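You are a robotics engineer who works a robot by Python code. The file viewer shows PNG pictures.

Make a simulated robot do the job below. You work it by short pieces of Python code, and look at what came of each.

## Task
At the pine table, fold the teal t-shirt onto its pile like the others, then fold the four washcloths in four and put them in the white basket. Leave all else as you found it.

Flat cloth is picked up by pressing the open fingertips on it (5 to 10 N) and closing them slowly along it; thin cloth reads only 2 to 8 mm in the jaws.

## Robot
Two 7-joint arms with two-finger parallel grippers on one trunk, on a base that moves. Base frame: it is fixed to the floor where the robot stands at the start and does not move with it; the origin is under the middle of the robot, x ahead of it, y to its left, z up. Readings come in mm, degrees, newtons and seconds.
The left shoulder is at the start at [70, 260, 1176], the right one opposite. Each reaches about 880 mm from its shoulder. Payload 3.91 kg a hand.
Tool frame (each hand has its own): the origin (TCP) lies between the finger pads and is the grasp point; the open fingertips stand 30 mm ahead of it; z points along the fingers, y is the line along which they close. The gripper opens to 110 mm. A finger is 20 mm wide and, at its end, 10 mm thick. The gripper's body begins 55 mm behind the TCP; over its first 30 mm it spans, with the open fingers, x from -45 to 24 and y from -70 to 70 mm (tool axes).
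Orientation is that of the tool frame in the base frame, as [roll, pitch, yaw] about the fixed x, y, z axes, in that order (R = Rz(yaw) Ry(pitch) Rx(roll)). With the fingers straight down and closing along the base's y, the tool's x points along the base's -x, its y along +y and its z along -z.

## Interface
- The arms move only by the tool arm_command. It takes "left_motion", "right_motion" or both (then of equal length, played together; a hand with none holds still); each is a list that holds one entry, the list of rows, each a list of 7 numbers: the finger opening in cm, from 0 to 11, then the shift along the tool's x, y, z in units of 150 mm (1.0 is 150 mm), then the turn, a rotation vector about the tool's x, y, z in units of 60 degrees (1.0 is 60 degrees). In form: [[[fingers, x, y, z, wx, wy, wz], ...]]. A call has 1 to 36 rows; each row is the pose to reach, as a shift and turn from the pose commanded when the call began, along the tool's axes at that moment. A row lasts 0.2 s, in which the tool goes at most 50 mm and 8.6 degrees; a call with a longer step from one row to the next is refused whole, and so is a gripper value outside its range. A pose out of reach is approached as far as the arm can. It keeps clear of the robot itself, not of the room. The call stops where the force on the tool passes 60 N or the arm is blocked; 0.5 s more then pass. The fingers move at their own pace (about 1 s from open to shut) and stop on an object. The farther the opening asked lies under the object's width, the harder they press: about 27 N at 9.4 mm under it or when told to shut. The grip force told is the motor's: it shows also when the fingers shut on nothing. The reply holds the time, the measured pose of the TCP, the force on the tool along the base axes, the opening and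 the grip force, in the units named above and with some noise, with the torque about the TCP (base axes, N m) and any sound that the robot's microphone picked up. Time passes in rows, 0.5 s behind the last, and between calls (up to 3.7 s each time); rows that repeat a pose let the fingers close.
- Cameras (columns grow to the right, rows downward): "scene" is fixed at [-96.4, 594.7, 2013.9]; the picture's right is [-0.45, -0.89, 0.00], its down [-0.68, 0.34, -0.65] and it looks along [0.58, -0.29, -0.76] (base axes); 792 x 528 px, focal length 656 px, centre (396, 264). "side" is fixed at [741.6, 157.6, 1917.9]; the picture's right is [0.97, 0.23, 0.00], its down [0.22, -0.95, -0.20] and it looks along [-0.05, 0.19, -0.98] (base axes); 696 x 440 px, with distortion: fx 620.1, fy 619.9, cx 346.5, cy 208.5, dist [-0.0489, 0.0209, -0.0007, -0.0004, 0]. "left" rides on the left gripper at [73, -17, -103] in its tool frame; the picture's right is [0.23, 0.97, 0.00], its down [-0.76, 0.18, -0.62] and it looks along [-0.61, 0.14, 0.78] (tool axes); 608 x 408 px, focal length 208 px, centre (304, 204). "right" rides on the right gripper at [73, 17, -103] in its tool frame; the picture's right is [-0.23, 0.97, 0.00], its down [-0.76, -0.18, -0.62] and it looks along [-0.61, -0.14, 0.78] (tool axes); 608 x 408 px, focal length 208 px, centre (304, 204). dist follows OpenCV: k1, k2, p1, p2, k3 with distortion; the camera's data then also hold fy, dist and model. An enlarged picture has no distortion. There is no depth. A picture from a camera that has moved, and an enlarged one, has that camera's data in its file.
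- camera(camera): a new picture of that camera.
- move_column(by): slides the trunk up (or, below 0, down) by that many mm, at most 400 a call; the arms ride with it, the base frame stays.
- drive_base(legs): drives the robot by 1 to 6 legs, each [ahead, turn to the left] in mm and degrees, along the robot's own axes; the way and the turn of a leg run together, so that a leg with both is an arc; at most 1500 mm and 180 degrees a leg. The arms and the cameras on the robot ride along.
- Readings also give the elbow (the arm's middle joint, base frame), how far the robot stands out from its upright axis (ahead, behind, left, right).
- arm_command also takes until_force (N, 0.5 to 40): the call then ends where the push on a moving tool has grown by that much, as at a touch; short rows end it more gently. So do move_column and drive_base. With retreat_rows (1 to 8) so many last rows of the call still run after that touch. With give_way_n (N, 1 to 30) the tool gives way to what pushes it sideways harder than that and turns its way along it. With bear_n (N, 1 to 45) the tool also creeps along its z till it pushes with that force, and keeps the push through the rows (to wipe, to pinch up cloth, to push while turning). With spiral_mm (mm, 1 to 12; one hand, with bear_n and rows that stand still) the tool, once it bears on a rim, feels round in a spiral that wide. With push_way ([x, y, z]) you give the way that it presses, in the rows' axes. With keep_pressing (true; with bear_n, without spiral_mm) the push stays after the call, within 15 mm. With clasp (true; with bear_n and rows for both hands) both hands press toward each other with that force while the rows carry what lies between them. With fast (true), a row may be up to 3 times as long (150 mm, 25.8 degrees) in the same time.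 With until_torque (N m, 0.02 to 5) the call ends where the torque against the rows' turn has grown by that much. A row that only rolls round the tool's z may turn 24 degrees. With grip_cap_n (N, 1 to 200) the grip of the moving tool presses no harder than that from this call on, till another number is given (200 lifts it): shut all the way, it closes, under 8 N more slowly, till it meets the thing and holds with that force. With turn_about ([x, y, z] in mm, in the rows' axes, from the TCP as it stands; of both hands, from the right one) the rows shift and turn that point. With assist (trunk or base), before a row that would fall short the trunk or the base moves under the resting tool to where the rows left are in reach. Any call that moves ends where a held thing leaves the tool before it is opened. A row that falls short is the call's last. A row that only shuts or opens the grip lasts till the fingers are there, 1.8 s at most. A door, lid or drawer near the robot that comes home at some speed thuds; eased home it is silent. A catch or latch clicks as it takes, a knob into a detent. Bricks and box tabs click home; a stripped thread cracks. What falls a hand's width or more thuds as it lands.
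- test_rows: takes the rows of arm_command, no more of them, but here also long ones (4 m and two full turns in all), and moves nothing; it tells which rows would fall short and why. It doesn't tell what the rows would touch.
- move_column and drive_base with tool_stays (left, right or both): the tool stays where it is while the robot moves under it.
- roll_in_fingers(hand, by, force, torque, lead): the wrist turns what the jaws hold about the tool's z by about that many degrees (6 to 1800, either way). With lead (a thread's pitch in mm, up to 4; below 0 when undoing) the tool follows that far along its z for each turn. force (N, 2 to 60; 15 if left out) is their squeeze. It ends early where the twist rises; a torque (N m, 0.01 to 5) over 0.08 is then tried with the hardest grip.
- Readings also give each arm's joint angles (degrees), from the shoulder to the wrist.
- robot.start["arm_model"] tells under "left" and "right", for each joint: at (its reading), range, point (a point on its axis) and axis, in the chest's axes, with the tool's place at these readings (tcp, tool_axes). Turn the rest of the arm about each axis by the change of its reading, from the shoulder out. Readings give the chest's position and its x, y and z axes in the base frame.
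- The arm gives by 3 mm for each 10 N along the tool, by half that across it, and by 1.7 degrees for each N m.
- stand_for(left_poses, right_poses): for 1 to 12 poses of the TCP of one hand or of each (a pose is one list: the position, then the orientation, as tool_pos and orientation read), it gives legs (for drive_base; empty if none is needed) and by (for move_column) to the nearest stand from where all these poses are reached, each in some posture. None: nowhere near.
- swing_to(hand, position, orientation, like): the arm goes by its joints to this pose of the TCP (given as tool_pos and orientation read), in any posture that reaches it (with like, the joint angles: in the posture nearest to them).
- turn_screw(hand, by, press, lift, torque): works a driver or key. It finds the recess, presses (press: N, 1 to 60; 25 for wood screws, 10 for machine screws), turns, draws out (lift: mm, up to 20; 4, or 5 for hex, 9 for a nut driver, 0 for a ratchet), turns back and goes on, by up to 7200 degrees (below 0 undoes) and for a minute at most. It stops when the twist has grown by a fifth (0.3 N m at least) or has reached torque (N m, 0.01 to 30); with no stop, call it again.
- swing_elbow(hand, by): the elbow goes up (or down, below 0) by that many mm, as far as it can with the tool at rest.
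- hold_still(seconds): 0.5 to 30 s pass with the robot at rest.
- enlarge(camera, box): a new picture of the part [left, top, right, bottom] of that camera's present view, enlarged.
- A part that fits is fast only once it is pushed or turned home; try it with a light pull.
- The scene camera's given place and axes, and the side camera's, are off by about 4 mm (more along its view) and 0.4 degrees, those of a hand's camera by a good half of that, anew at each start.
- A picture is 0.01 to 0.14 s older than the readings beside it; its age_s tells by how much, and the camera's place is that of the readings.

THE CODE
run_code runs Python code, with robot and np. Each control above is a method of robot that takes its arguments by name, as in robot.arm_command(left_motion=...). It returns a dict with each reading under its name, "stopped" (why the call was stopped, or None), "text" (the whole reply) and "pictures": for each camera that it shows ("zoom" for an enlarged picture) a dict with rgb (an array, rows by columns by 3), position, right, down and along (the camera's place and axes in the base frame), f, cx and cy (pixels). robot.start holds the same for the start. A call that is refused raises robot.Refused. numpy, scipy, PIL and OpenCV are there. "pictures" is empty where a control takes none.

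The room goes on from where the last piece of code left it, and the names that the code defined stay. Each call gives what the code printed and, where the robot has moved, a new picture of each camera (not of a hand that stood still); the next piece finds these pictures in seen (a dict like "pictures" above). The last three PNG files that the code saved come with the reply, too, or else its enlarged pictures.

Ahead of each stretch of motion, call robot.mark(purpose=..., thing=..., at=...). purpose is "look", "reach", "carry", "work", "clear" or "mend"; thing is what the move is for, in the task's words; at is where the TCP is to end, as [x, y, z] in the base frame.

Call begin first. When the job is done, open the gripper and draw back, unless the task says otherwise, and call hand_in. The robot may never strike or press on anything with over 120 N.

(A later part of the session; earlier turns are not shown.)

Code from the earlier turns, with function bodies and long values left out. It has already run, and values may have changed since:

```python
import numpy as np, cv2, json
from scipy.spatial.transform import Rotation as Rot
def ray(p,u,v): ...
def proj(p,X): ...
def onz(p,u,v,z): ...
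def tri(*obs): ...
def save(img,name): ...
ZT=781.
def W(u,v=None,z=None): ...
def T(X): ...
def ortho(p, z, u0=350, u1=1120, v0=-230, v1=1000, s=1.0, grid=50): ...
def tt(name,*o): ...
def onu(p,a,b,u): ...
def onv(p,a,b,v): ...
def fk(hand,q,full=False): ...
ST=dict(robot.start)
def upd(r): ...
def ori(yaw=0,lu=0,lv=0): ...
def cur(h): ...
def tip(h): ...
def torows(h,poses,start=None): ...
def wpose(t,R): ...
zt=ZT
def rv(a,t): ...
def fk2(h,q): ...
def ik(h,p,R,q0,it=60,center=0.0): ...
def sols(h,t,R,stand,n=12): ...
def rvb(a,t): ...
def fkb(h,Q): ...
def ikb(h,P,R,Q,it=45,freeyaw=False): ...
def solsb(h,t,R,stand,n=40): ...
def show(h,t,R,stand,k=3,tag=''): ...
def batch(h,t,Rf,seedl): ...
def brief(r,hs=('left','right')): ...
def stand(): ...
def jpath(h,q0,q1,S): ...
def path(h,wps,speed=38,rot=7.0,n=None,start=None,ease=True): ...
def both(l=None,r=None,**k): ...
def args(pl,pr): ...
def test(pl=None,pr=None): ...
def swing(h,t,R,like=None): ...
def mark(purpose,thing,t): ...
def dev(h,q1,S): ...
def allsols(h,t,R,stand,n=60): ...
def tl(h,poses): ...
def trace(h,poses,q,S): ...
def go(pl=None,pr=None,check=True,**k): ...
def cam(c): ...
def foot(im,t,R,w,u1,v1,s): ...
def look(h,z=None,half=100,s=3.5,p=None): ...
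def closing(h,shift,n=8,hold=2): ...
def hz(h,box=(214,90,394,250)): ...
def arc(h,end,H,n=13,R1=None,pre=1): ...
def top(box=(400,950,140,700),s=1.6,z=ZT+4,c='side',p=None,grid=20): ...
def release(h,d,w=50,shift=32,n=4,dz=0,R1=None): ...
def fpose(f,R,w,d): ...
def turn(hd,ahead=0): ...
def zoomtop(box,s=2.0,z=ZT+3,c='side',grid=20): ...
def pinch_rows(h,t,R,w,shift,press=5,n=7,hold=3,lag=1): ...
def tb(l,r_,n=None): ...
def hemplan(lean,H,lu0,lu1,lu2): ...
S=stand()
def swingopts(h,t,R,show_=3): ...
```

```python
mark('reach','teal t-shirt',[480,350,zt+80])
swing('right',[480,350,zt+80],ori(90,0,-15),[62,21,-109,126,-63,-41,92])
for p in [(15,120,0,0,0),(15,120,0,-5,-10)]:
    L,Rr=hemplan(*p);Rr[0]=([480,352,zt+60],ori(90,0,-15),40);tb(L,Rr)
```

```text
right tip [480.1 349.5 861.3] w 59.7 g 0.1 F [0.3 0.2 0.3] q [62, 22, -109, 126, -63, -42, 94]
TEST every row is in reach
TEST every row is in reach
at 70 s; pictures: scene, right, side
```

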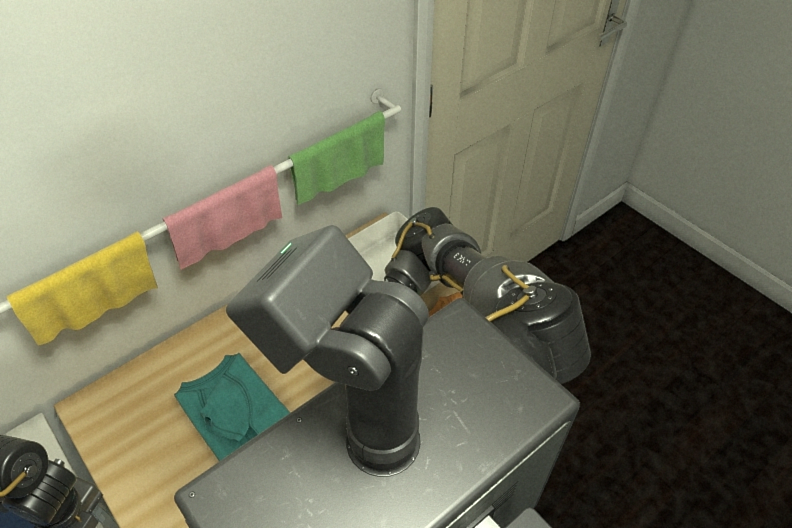

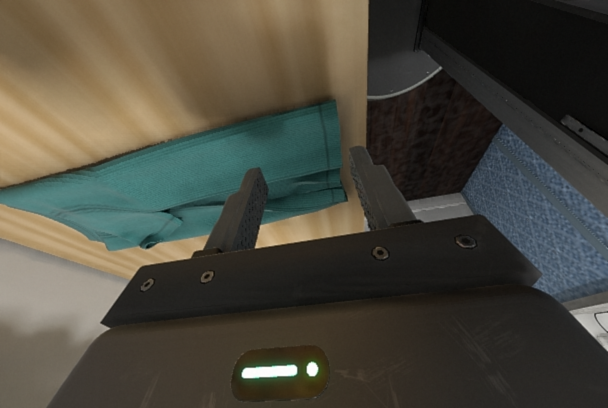

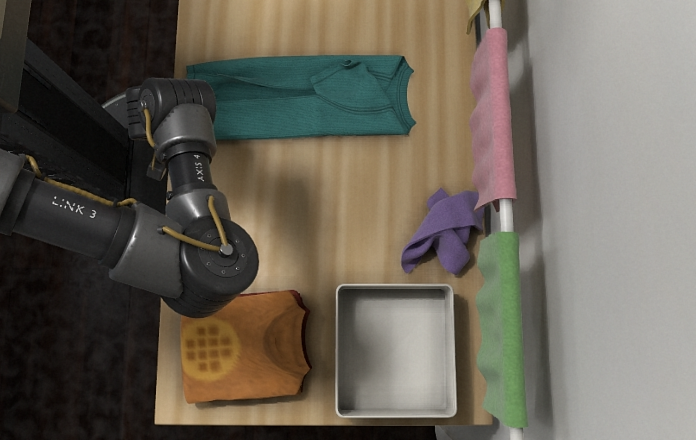

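```python
RL=ori(270,0,14);RR=ori(90,0,-14)
mark('reach','teal t-shirt',[476,479,zt+22])
pl,pr=both([([540,600,zt+85],ori(245,0,9),42),([476,479,zt+24],RL,42)],[([476,365,zt+24],RR,42)],speed=36)
go(pl,pr)
save(np.hstack([look('left',ZT+5),look('right',ZT+3)]),'a.png')
```

```text
left joints allow a turn about the tool's z of: [270.0, -90.0] / right joints allow a turn about the tool's z of: [100.0, -260.0]
   left tip [476.5 478.1 805.1] w 41.7 g 0.1 F [-0.2 -0.4  0. ] q [55, 16, -111, 114, -56, -43, 86]
   right tip [475.8 365.2 804.2] w 41.7 g 0.1 F [ 0.6 -0.1  0.2] q [54, 20, -110, 115, -55, -44, 80]
at 73 s; pictures: scene, right, left, side, a.png
```

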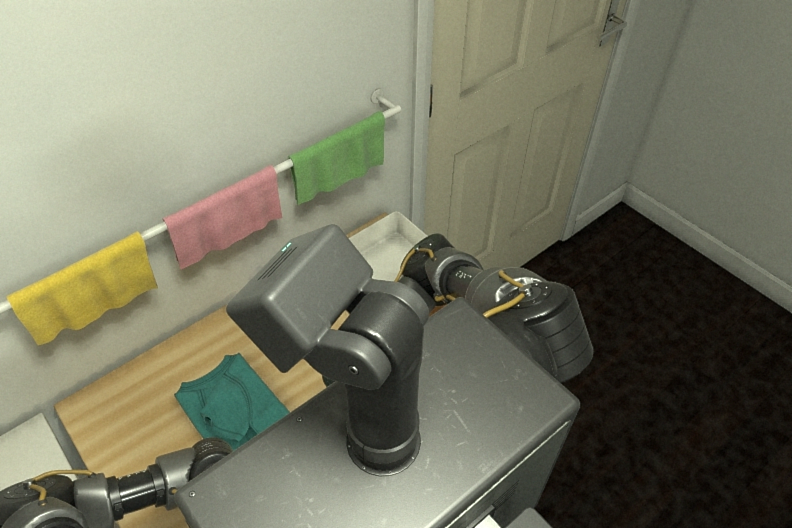

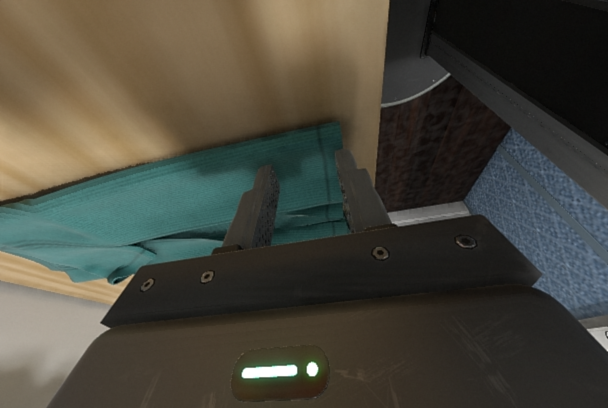

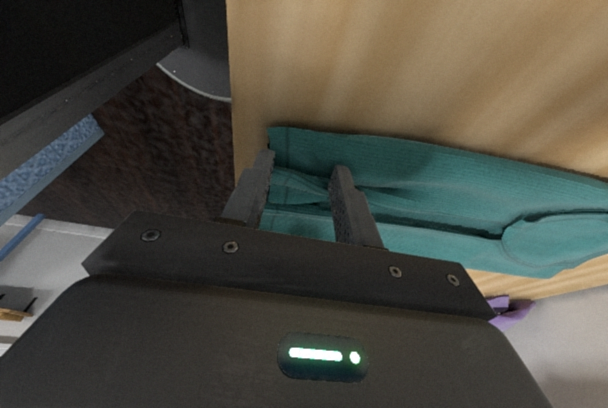

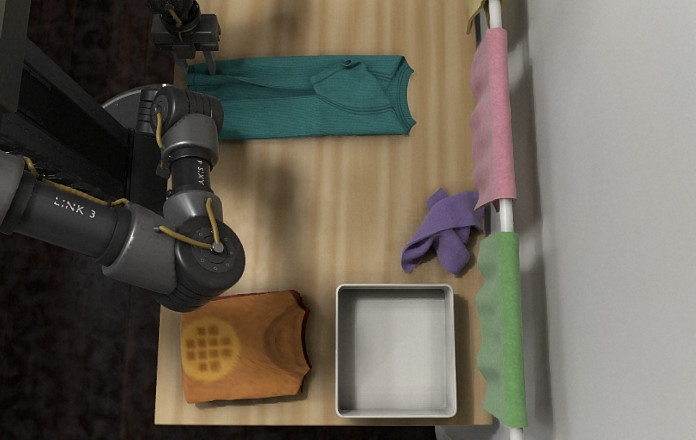

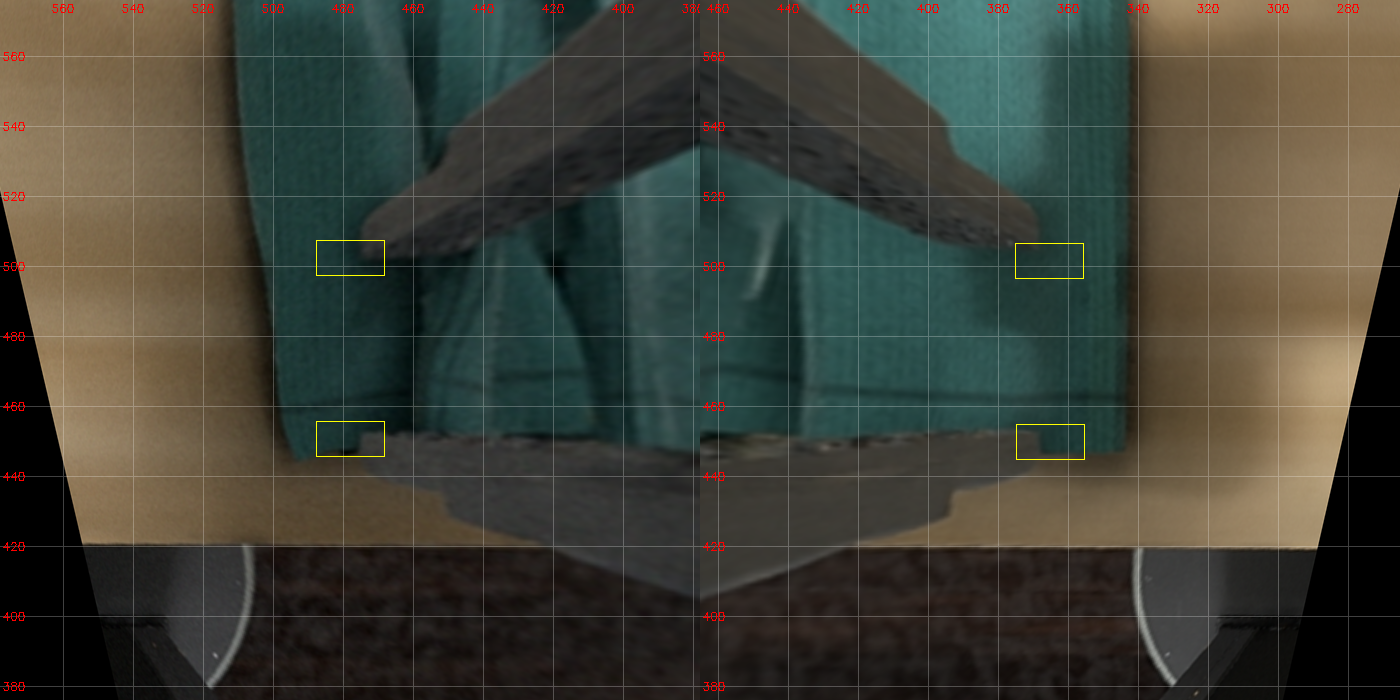

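```python
mark('work','teal t-shirt',[495,482,zt+4])
pl=[([476,482,zt+15],RL,42)]+pinch_rows('left',[476,482,zt+8],RL,42,[18,0,0],n=8,hold=4)
pr=[([476,361,zt+15],RR,42)]+pinch_rows('right',[476,361,zt+8],RR,42,[18,0,0],n=8,hold=4)
go(pl,pr,bear_n=7)
save(np.hstack([hz('left'),hz('right')]),'a.png')
```

```text
left joints allow a turn about the tool's z of: [260.0, -110.0] / right joints allow a turn about the tool's z of: [110.0, -260.0]
   left tip [492.8 480.8 785.6] w 4.5 g 26.2 F [-1.9 -0.3  7.9] q [54, 18, -110, 109, -52, -41, 77]
   right tip [492.6 362.8 786.1] w 6.0 g 3.7 F [-1.5 -0.5  6.8] q [53, 21, -109, 110, -52, -41, 74]
at 81 s; pictures: scene, right, left, side, a.png
```

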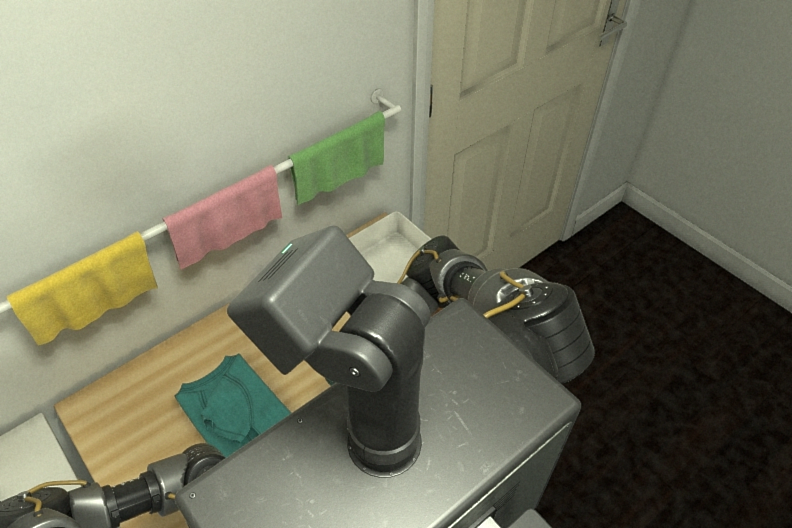

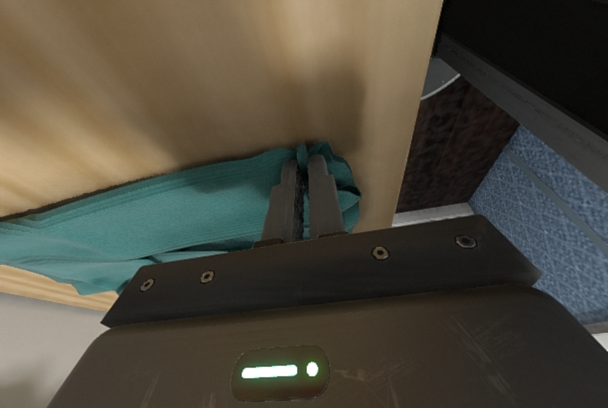

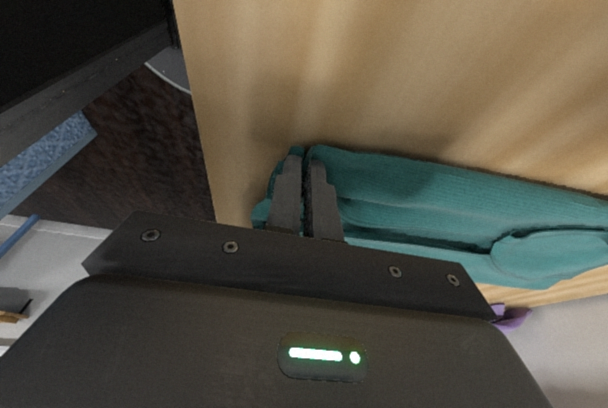

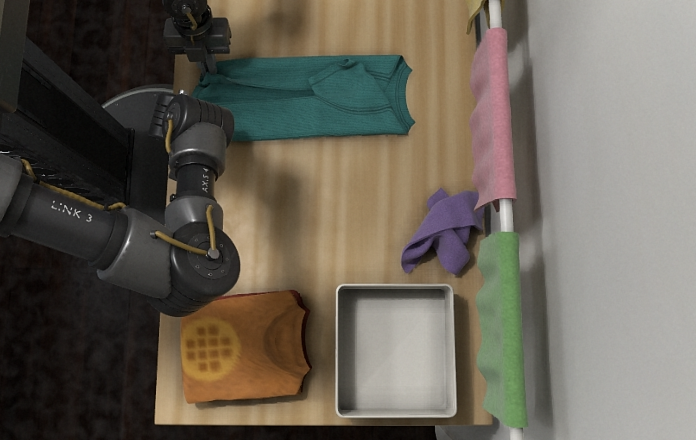

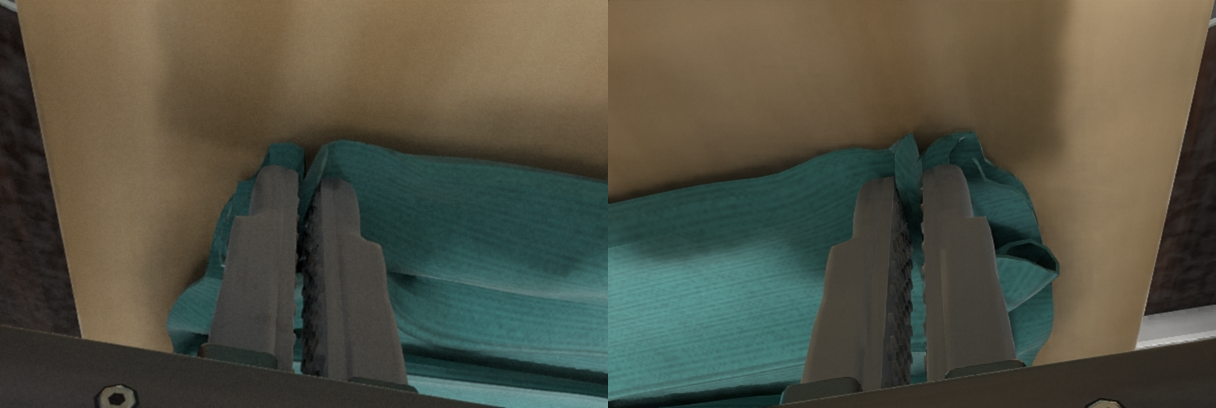

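```python
mark('work','teal t-shirt',[545,495,zt+88])
pl=[([493,481,zt+6],RL,0),([494,484,zt+14],RL,0),([500,489,zt+34],RL,0),([511,493,zt+56],RL,0),([527,495,zt+75],RL,0),([545,496,zt+88],RL,0)]
pr=[([p[0][0],363+i*.6,p[0][2]],RR,0) for i,p in enumerate(pl)]
go(pl,pr)
save(np.hstack([hz('left',(150,60,450,260)),hz('right',(150,60,450,260))]),'a.png')
```

```text
left joints allow a turn about the tool's z of: [270.0, -80.0] / right joints allow a turn about the tool's z of: [90.0, -270.0]
   left tip [546.1 496.4 866.7] w 4.5 g 27.4 F [-0.3 -0.8 -0.5] q [65, 20, -104, 116, -63, -32, 88]
   right tip [546.5 365.8 867.8] w 3.3 g 26.5 F [ 0.1 -0.   0. ] q [64, 21, -103, 116, -64, -32, 87]
at 83 s; pictures: scene, right, left, side, a.png
```

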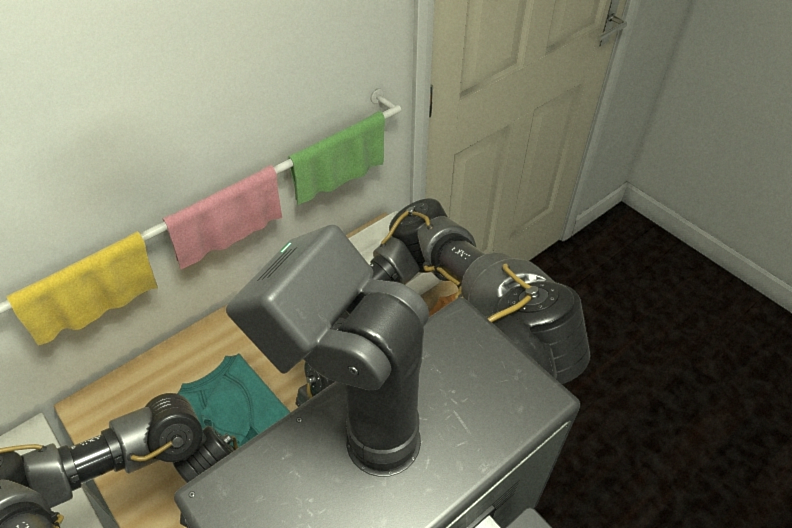

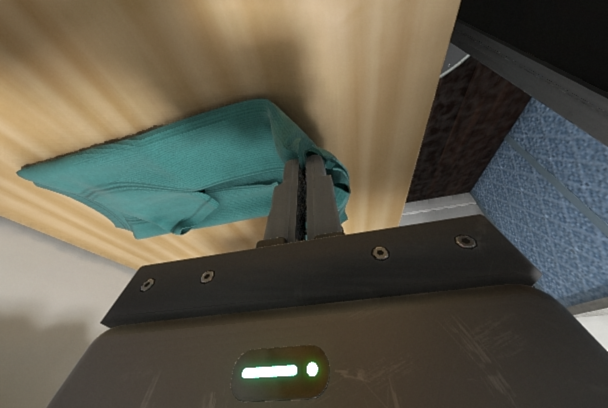

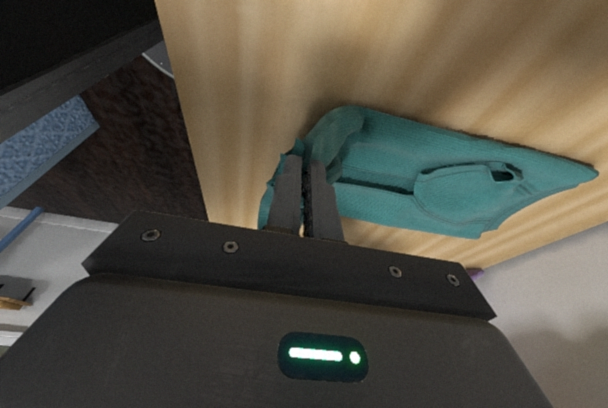

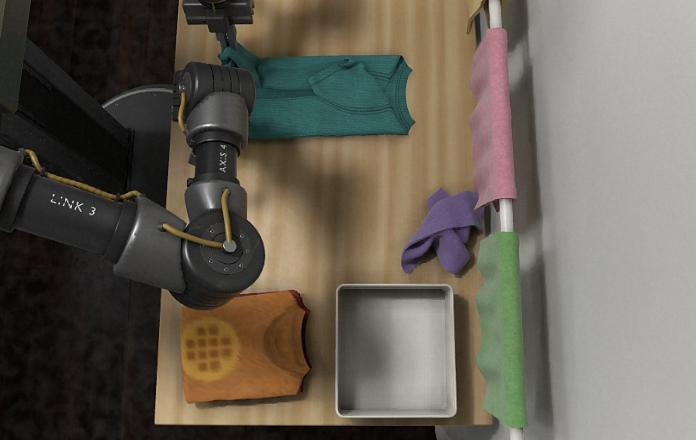

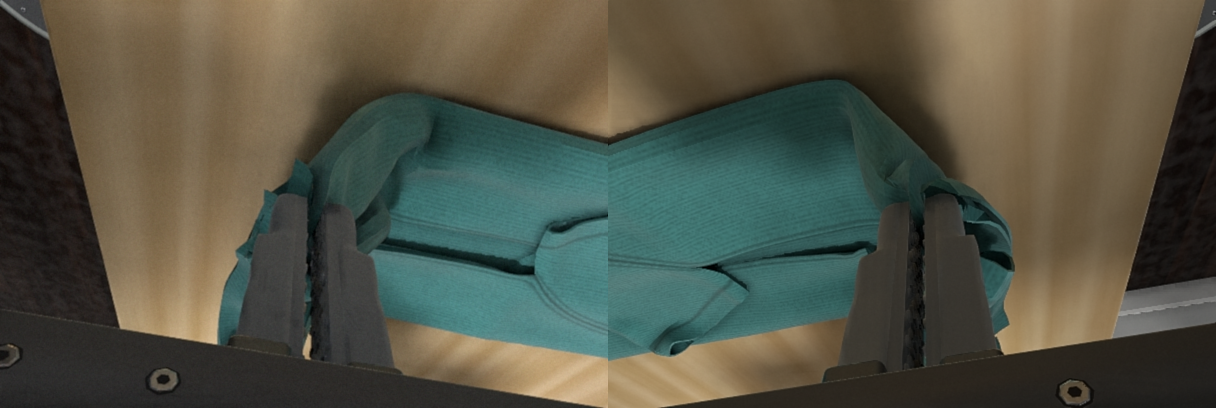

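```python
mark('work','teal t-shirt',[820,503,zt+30])
wp=[(600,115),(670,125),(740,108),(795,68),(820,32)]
l=[([u,np.interp(u,[545,700],[496,503.5]),zt+z],RL,0) for u,z in wp];rr=[([u,np.interp(u,[545,700],[366,369]),zt+z],RR,0) for u,z in wp]
pl,pr=both(l,rr,speed=28);go(pl,pr)
save(np.hstack([hz('left',(120,20,480,260)),hz('right',(120,20,480,260))]),'a.png')
save(np.hstack([top((620,940,320,560),s=2.5,z=ZT+8,c=c) for c in ('left','side','right')]),'b.png')
```

```text
left joints allow a turn about the tool's z of: [240.0, -250.0] / right joints allow a turn about the tool's z of: [180.0, -240.0]
   left tip [820.3 503.2 813.8] w 4.5 g 26.9 F [-0.3 -0.9  0. ] q [69, 2, -109, 39, -52, 11, 42]
   right tip [820.1 367.5 812.2] w 3.3 g 27.2 F [ 0.2 -0.1  1. ] q [68, -2, -109, 33, -53, 13, 40]
at 88 s; pictures: scene, right, left, side, a.png, b.png
```

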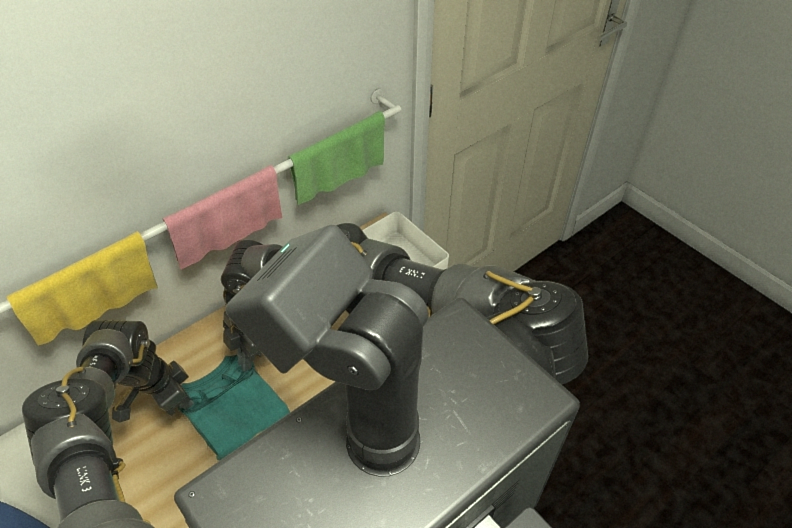

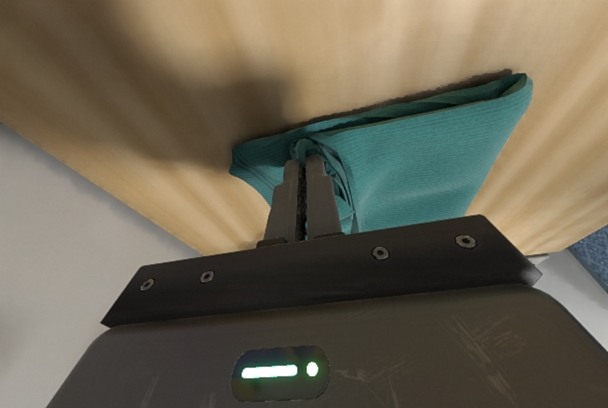

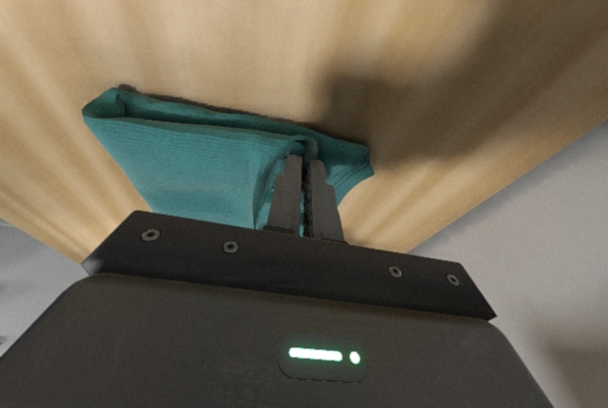

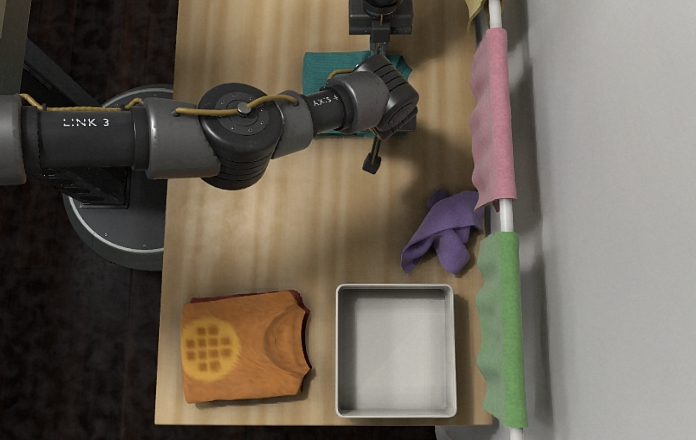

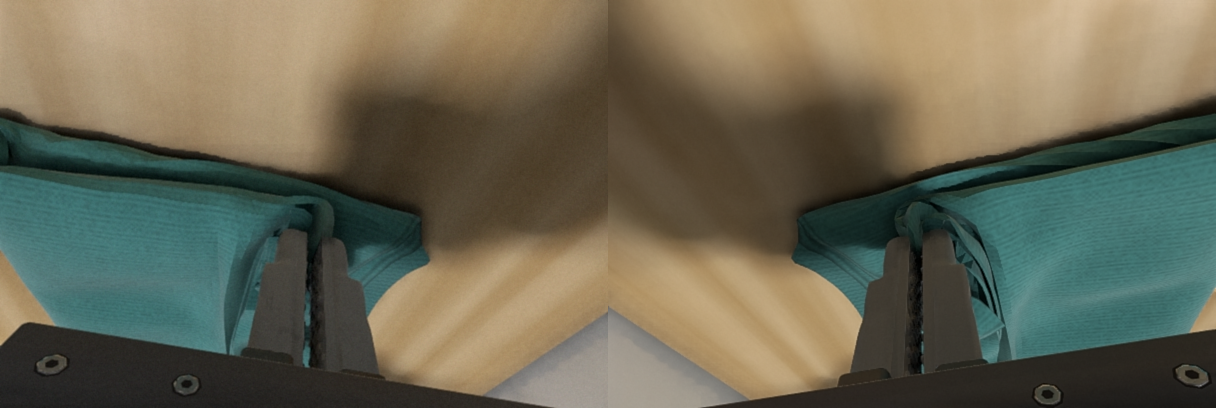

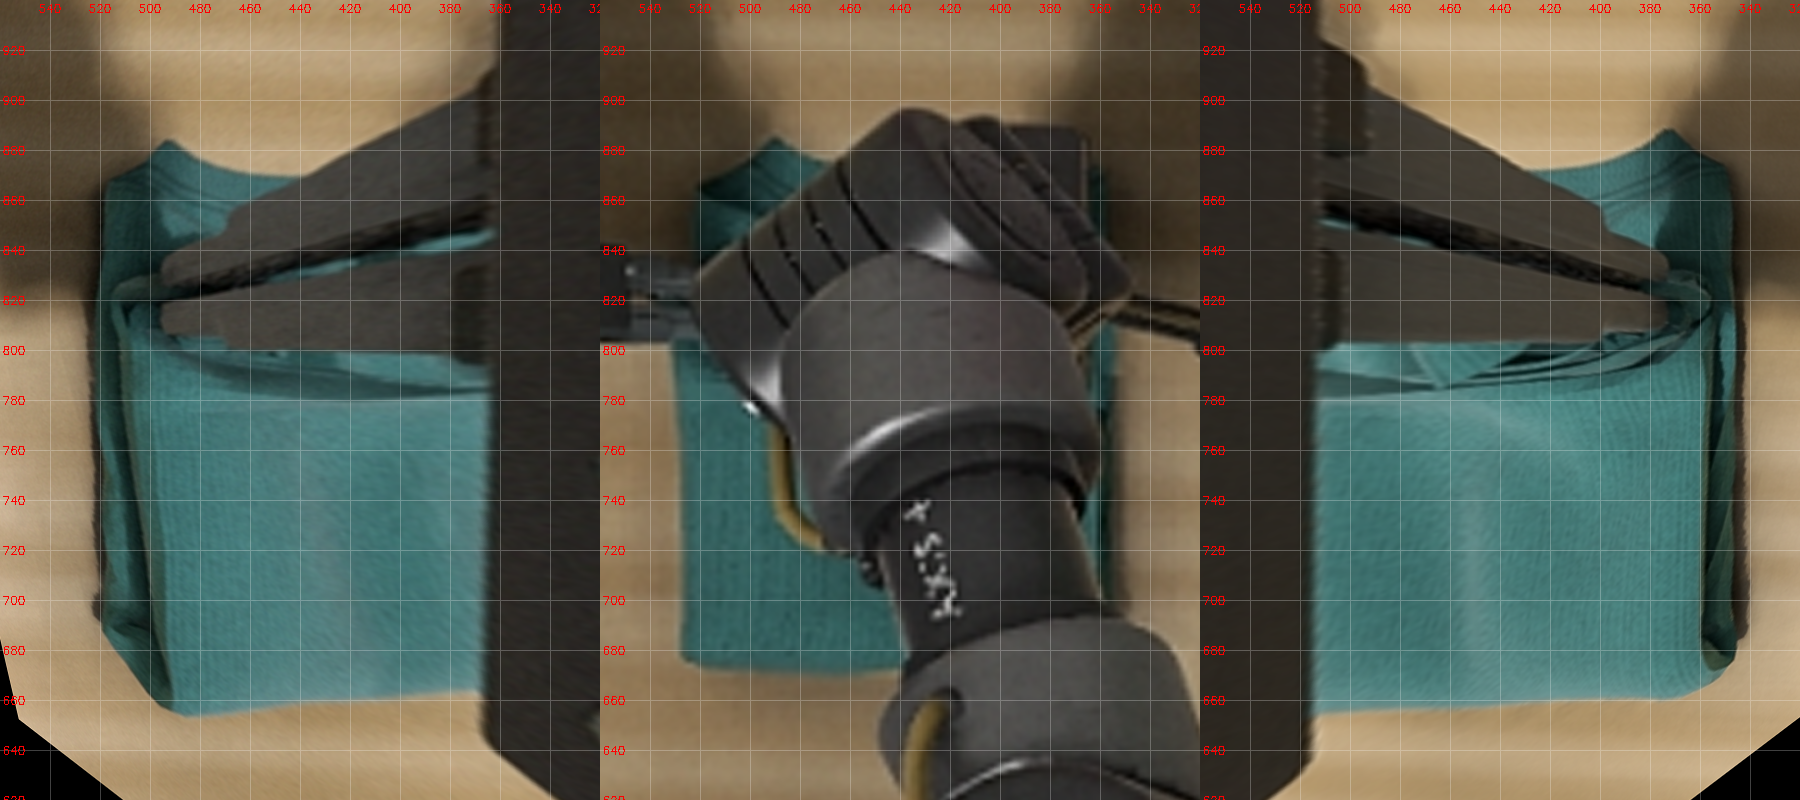

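```python
def letgo(h,d,R=None,drift=(4,9,14,17),w=60,up=(12,35,60),away=(0,0,0)):
    t=tip(h);R=cur(h)[1] if R is None else R;d=np.array(d,float);away=np.array(away,float)
    out=[(t+d*s+[0,0,i*.5],R,w*min(1,(i+1)/3.4)) for i,s in enumerate(drift)]
    for i,z in enumerate(up): out.append((t+d*(drift[-1]+2)+[0,0,z]+away*((i+1)/len(up))**2,R,w))
    return out
mark('clear','teal t-shirt',[835,530,zt+95])
go(letgo('left',[1,0,0],RL,away=(-10,35,0)),letgo('right',[1,0,0],RR,away=(-10,-35,0)))
save(np.hstack([hz('left',(120,0,480,240)),hz('right',(120,0,480,240))]),'a.png')
save(robot.enlarge(camera='scene',box=[160,340,310,470])['pictures']['zoom']['rgb'],'b.png')
```

```text
left joints allow a turn about the tool's z of: [240.0, -310.0] / right joints allow a turn about the tool's z of: [290.0, -240.0]
   left tip [829.  537.9 872.4] w 60.0 g 0.0 F [-0.2 -0.6 -0.1] q [75, 10, -103, 51, -59, 8, 43]
   right tip [828.9 332.8 871.4] w 60.3 g 0.0 F [ 0.2 -0.   0.2] q [75, 8, -105, 48, -58, 10, 43]
at 91 s; pictures: scene, right, left, side, a.png, b.png
```

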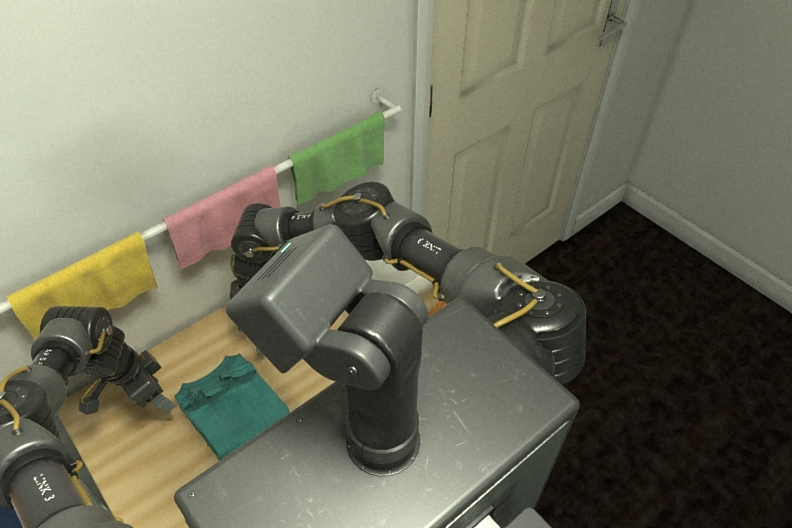

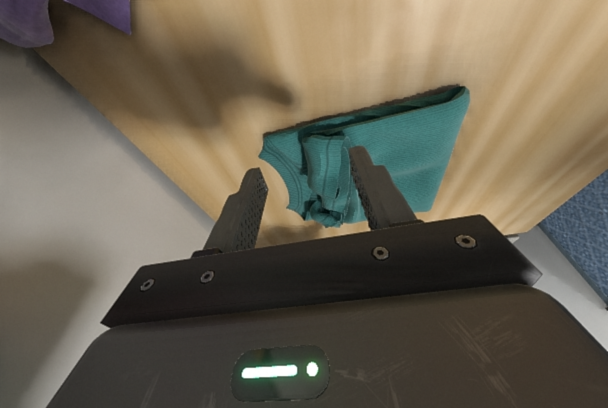

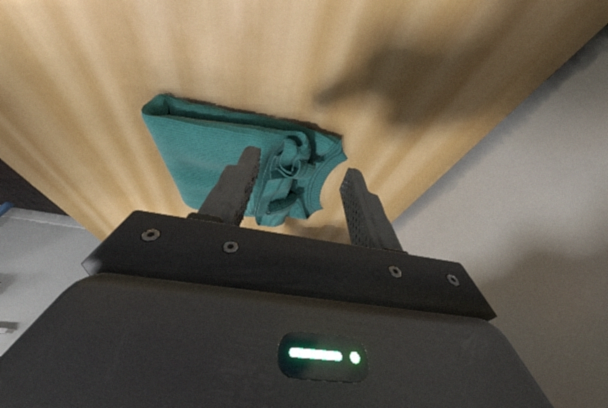

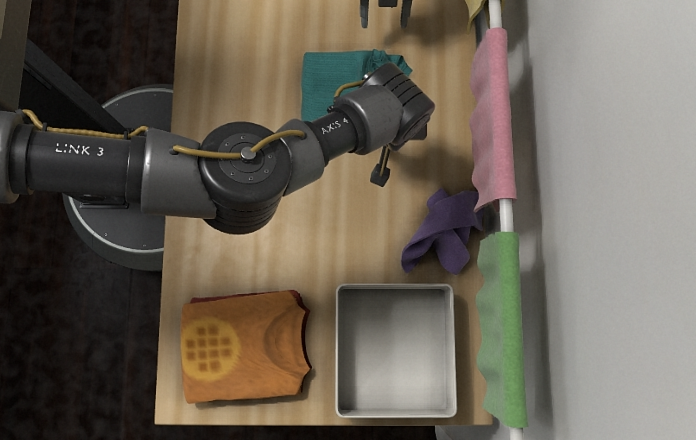

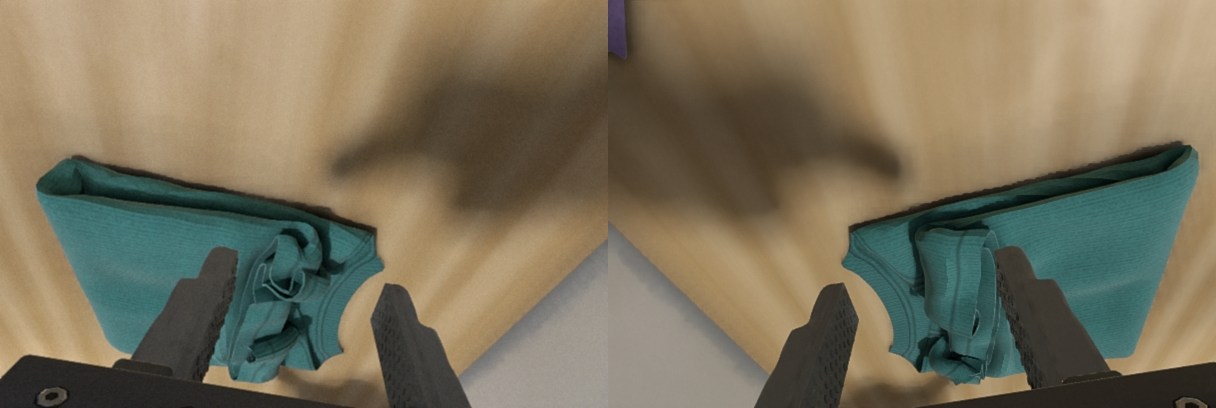

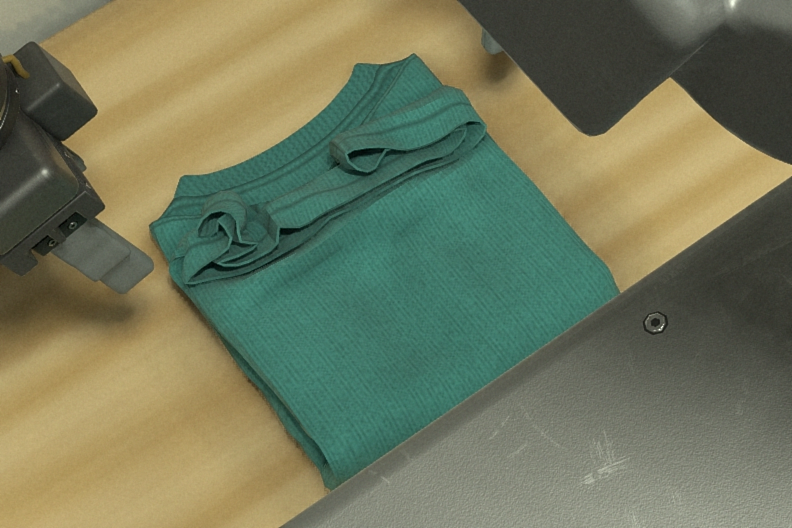

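```python
za=robot.enlarge(camera='left',box=[235,115,345,235])['pictures']['zoom']
zb=robot.enlarge(camera='right',box=[270,115,380,235])['pictures']['zoom']
zc=robot.enlarge(camera='scene',box=[170,350,270,420])['pictures']['zoom']
```

```text
at 91 s; pictures: 188_zoom.png, 189_zoom.png, 190_zoom.png
```

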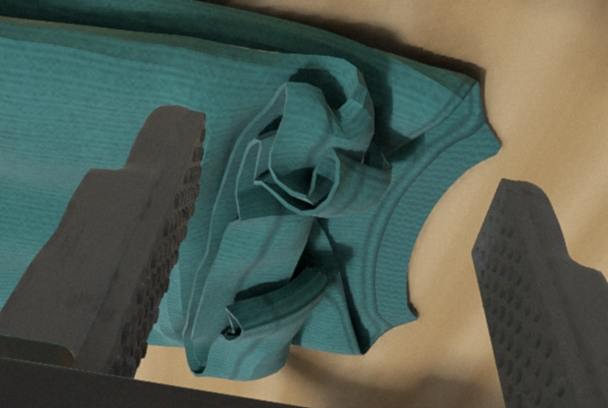

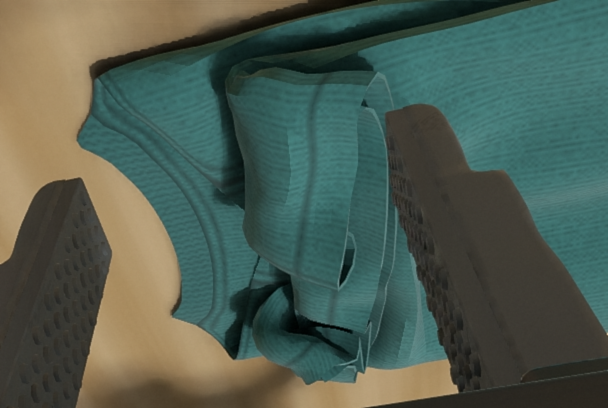

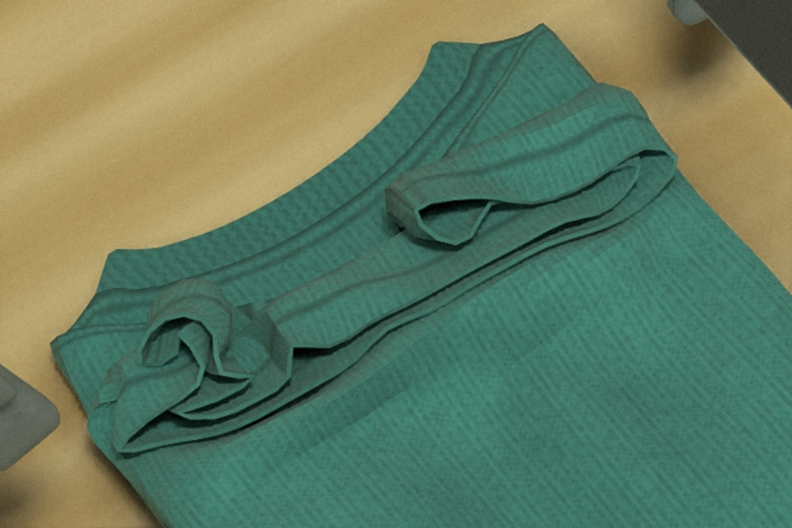

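```python
tt('right corner',(zc,676,160),(zb,378,72),(za,192,372))
tt('left corner',(zc,119,451),(za,288,83))
tt('right flap end',(zc,418,208),(zb,340,288),(za,226,308))
tt('left curl top',(zc,185,318),(za,330,150))
tt('collar r',(zc,436,42),(zb,79,140),(za,415,320))
tt('collar l',(zc,110,250),(za,500,148),(zb,174,317))
tt('shoulder r',(zc,543,25),(zb,93,78))
tt('shoulder l',(zc,53,342),(za,478,80))
for z in (800,806,812,818):print(z,T(onz(zc,400,325,z)).round(),T(onz(zc,400,292,z)).round(),T(onz(zc,600,90,z)).round())
```

```text
right corner [791. 354. 815.] [1.6, 1.6, 0.5]
left corner [811. 518. 814.] [0.3, 0.3]
right flap end [809. 424. 831.] [5.2, 1.8, 6.6]
left curl top [833. 488. 810.] [6.5, 6.5]
collar r [892. 379. 781.] [1.9, 1.3, 1.3]
collar l [890. 487. 782.] [1.1, 0.3, 0.9]
shoulder r [877. 354. 783.] [0.1, 0.1]
shoulder l [871. 514. 786.] [0.8, 0.8]
800 [806. 439. 800.] [815. 434. 800.] [836. 356. 800.]
806 [802. 440. 806.] [811. 434. 806.] [832. 357. 806.]
812 [798. 440. 812.] [807. 435. 812.] [828. 359. 812.]
818 [794. 441. 818.] [803. 436. 818.] [824. 360. 818.]
at 91 s; pictures: none, as the robot has not moved
```

```python
save(np.hstack([ortho(seen['side'],z,-100,600,100,780,.8,50) for z in (150,300)]),'a.png')
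def feas(h,poses,S,seed=None,verbose=False):
    Rh=Rot.from_euler('z',S[3],degrees=True).as_matrix()
    P=np.array([Rh.T@(np.array(p[0],float)-30*p[1][:,2]-np.array(S[:3])) for p in poses]);R=np.array([Rh.T@p[1] for p in poses])
    Q,e,m,_=ikb(h,P,R,np.tile(np.array(seed if seed is not None else [75,15,-110,70,-55,-10,0],float),(len(P),1)),it=60,freeyaw=True)
    m[e>1.5]=-9
    return (m.round().astype(int).tolist(),Q.round().astype(int)) if verbose else m.round().astype(int).tolist()
for u,v in ((288,334),(270,310),(300,300),(250,250)):
  for hd in (-55,-48,-42,-35):
    S=(u,v,1357,hd)
    print(S,feas('left',[([x,33,z],ori(270,0,14)) for x,z in ((700,1040),(580,930),(470,835))],S),feas('right',[([x,-103,z],ori(90,0,-14)) for x,z in ((700,1040),(580,930),(470,835))],S))
```

```text
(288, 334, 1357, -55) [23, 24, 20] [-9, 22, 27]
(288, 334, 1357, -48) [26, 24, 16] [11, 26, 28]
(288, 334, 1357, -42) [26, 23, 12] [24, 26, 29]
(288, 334, 1357, -35) [26, 17, 8] [25, 26, 30]
(270, 310, 1357, -55) [20, 22, 20] [-9, 18, 27]
(270, 310, 1357, -48) [25, 25, 19] [7, 26, 28]
(270, 310, 1357, -42) [26, 25, 16] [20, 26, 28]
(270, 310, 1357, -35) [26, 21, 12] [25, 27, 29]
(300, 300, 1357, -55) [15, 19, 18] [1, 23, 27]
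(300, 300, 1357, -48) [22, 24, 15] [15, 26, 28]
(300, 300, 1357, -42) [26, 23, 12] [25, 27, 29]
(300, 300, 1357, -35) [27, 18, 9] [26, 27, 30]
(250, 250, 1357, -55) [11, 12, 19] [-9, 13, 26]
(250, 250, 1357, -48) [18, 18, 20] [3, 24, 27]
(250, 250, 1357, -42) [24, 23, 20] [14, 27, 28]
(250, 250, 1357, -35) [26, 25, 18] [25, 27, 29]
at 91 s; pictures: a.png
```

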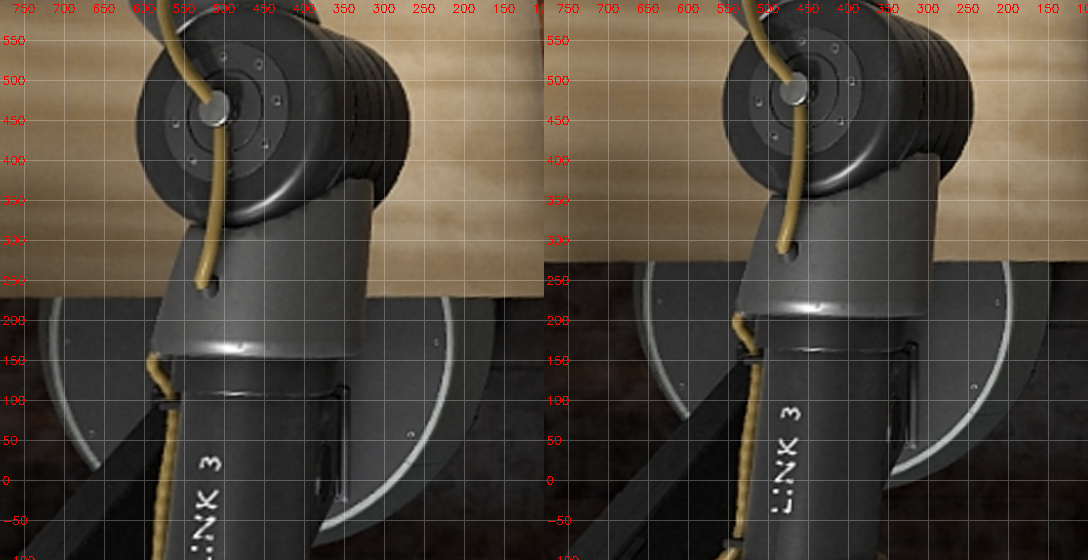

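```python
c0=np.array([762,436,zt+0.]);c1=np.array([665,430,zt+0.])
for y0,sg in ((0,1),(180,-1)):
    ps=[([790,400,zt+85],ori(45 if y0==0 else 135,0,-5),110),(c0+[0,0,40],ori(y0),110),(c0+[0,0,8],ori(y0),110)]+[(c0+(c1-c0)*a+[0,0,8],ori(y0+sg*180*a),110) for a in np.linspace(.125,1,8)]+[(c1+[0,0,60],ori(y0+sg*180),110)]
    ls=[([790,600,zt+90],RL,44)]+[([740,660,zt+90],RL,44)]*(len(ps)-1)
    tb(ls,ps)
```

```text
TEST every row is in reach
TEST every row is in reach
at 91 s; pictures: scene, side
```

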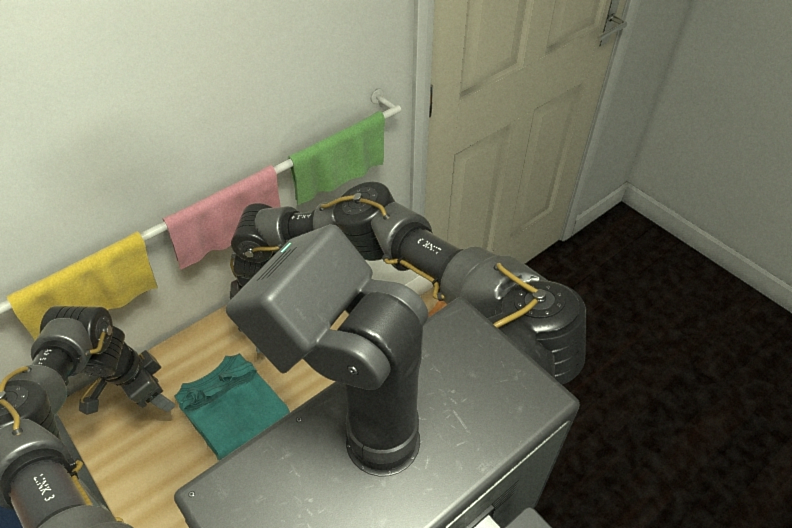

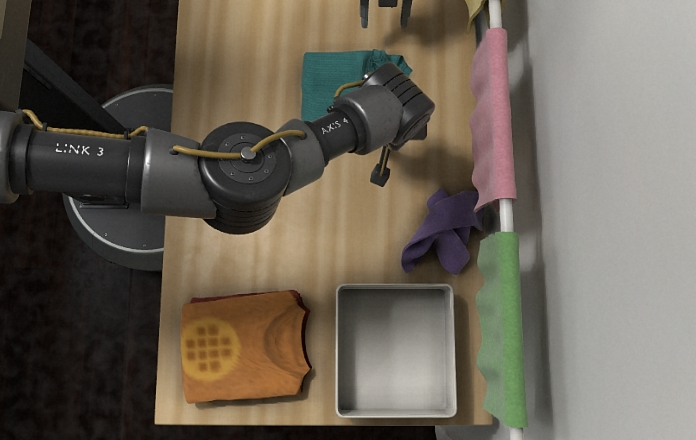

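```python
mark('reach','teal t-shirt',c0+[0,0,25])
pl,pr=both([([790,620,zt+92],RL,44),([750,650,zt+92],RL,44)],[([790,400,zt+85],ori(45,0,-5),110),(c0+[0,0,50],ori(8),110),(c0+[0,0,25],ori(0),110)],rot=7.2)
go(pl,pr)
go(None,[(c0+[0,0,16],ori(0),110)]*6,bear_n=4)
```

```text
left joints allow a turn about the tool's z of: [240.0, -140.0] / right joints allow a turn about the tool's z of: [110.0, -340.0]
   left tip [749.9 650.3 874. ] w 44.1 g 0.1 F [-0.1 -0.5 -0.1] q [73, 34, -101, 83, -57, -2, 48]
   right tip [762.4 436.1 806.7] w 109.8 g 0.1 F [-0.  -0.2  0.2] q [62, -15, -87, 22, -68, -18, 123]
   right joints allow a turn about the tool's z of: [110.0, -340.0]
   right tip [762.6 436.2 794.7] w 109.8 g 0.1 F [-0.3 -0.   2.6] q [61, -16, -88, 19, -66, -18, 121]
at 97 s; pictures: scene, right, left, side
```

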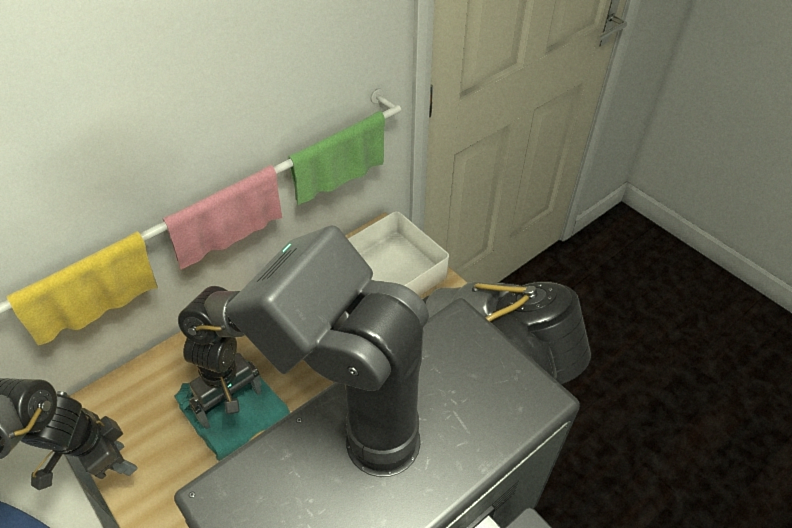

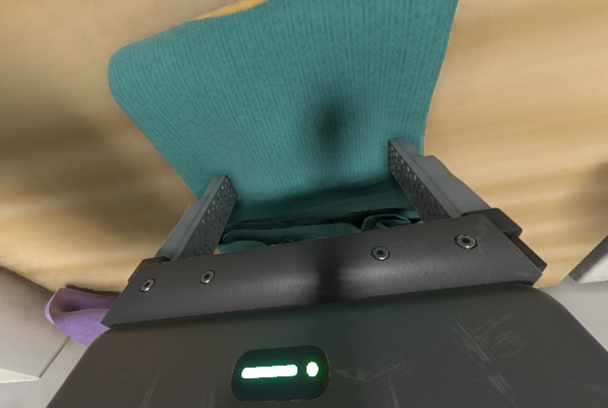

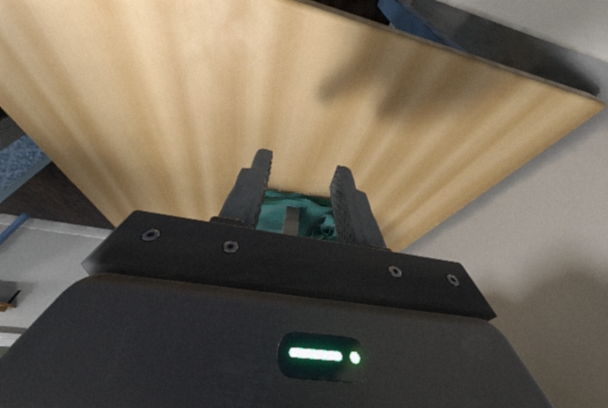

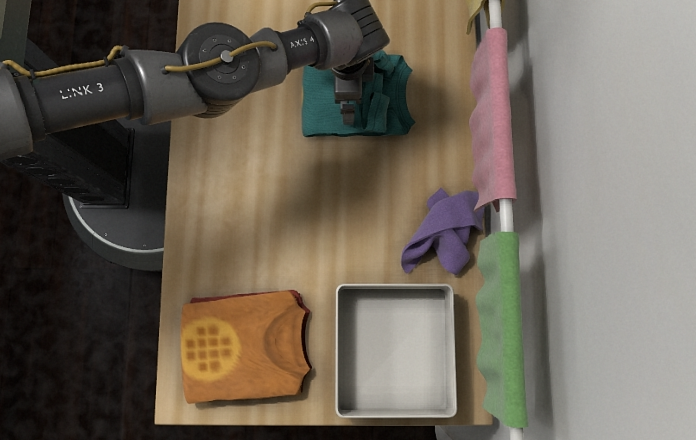

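```python
def spin(a0,a1,n,pre=0):
    z=tip('right')[2];f=lambda a:(np.r_[(c0+(c1-c0)*a)[:2],z],ori(180*a),110)
    return [f(a0)]*pre+[f(a) for a in np.linspace(a0,a1,n+1)[1:]]
mark('work','teal t-shirt',c1+[0,0,12])
go(None,spin(0,.4,11,3),bear_n=6)
```

```text
right joints allow a turn about the tool's z of: [170.0, -270.0]
   right tip [722.9 433.6 790.5] w 109.8 g 0.1 F [1.2 0.1 5.9] q [64, -9, -103, 46, -66, -13, 72]
at 100 s; pictures: scene, right, side
```

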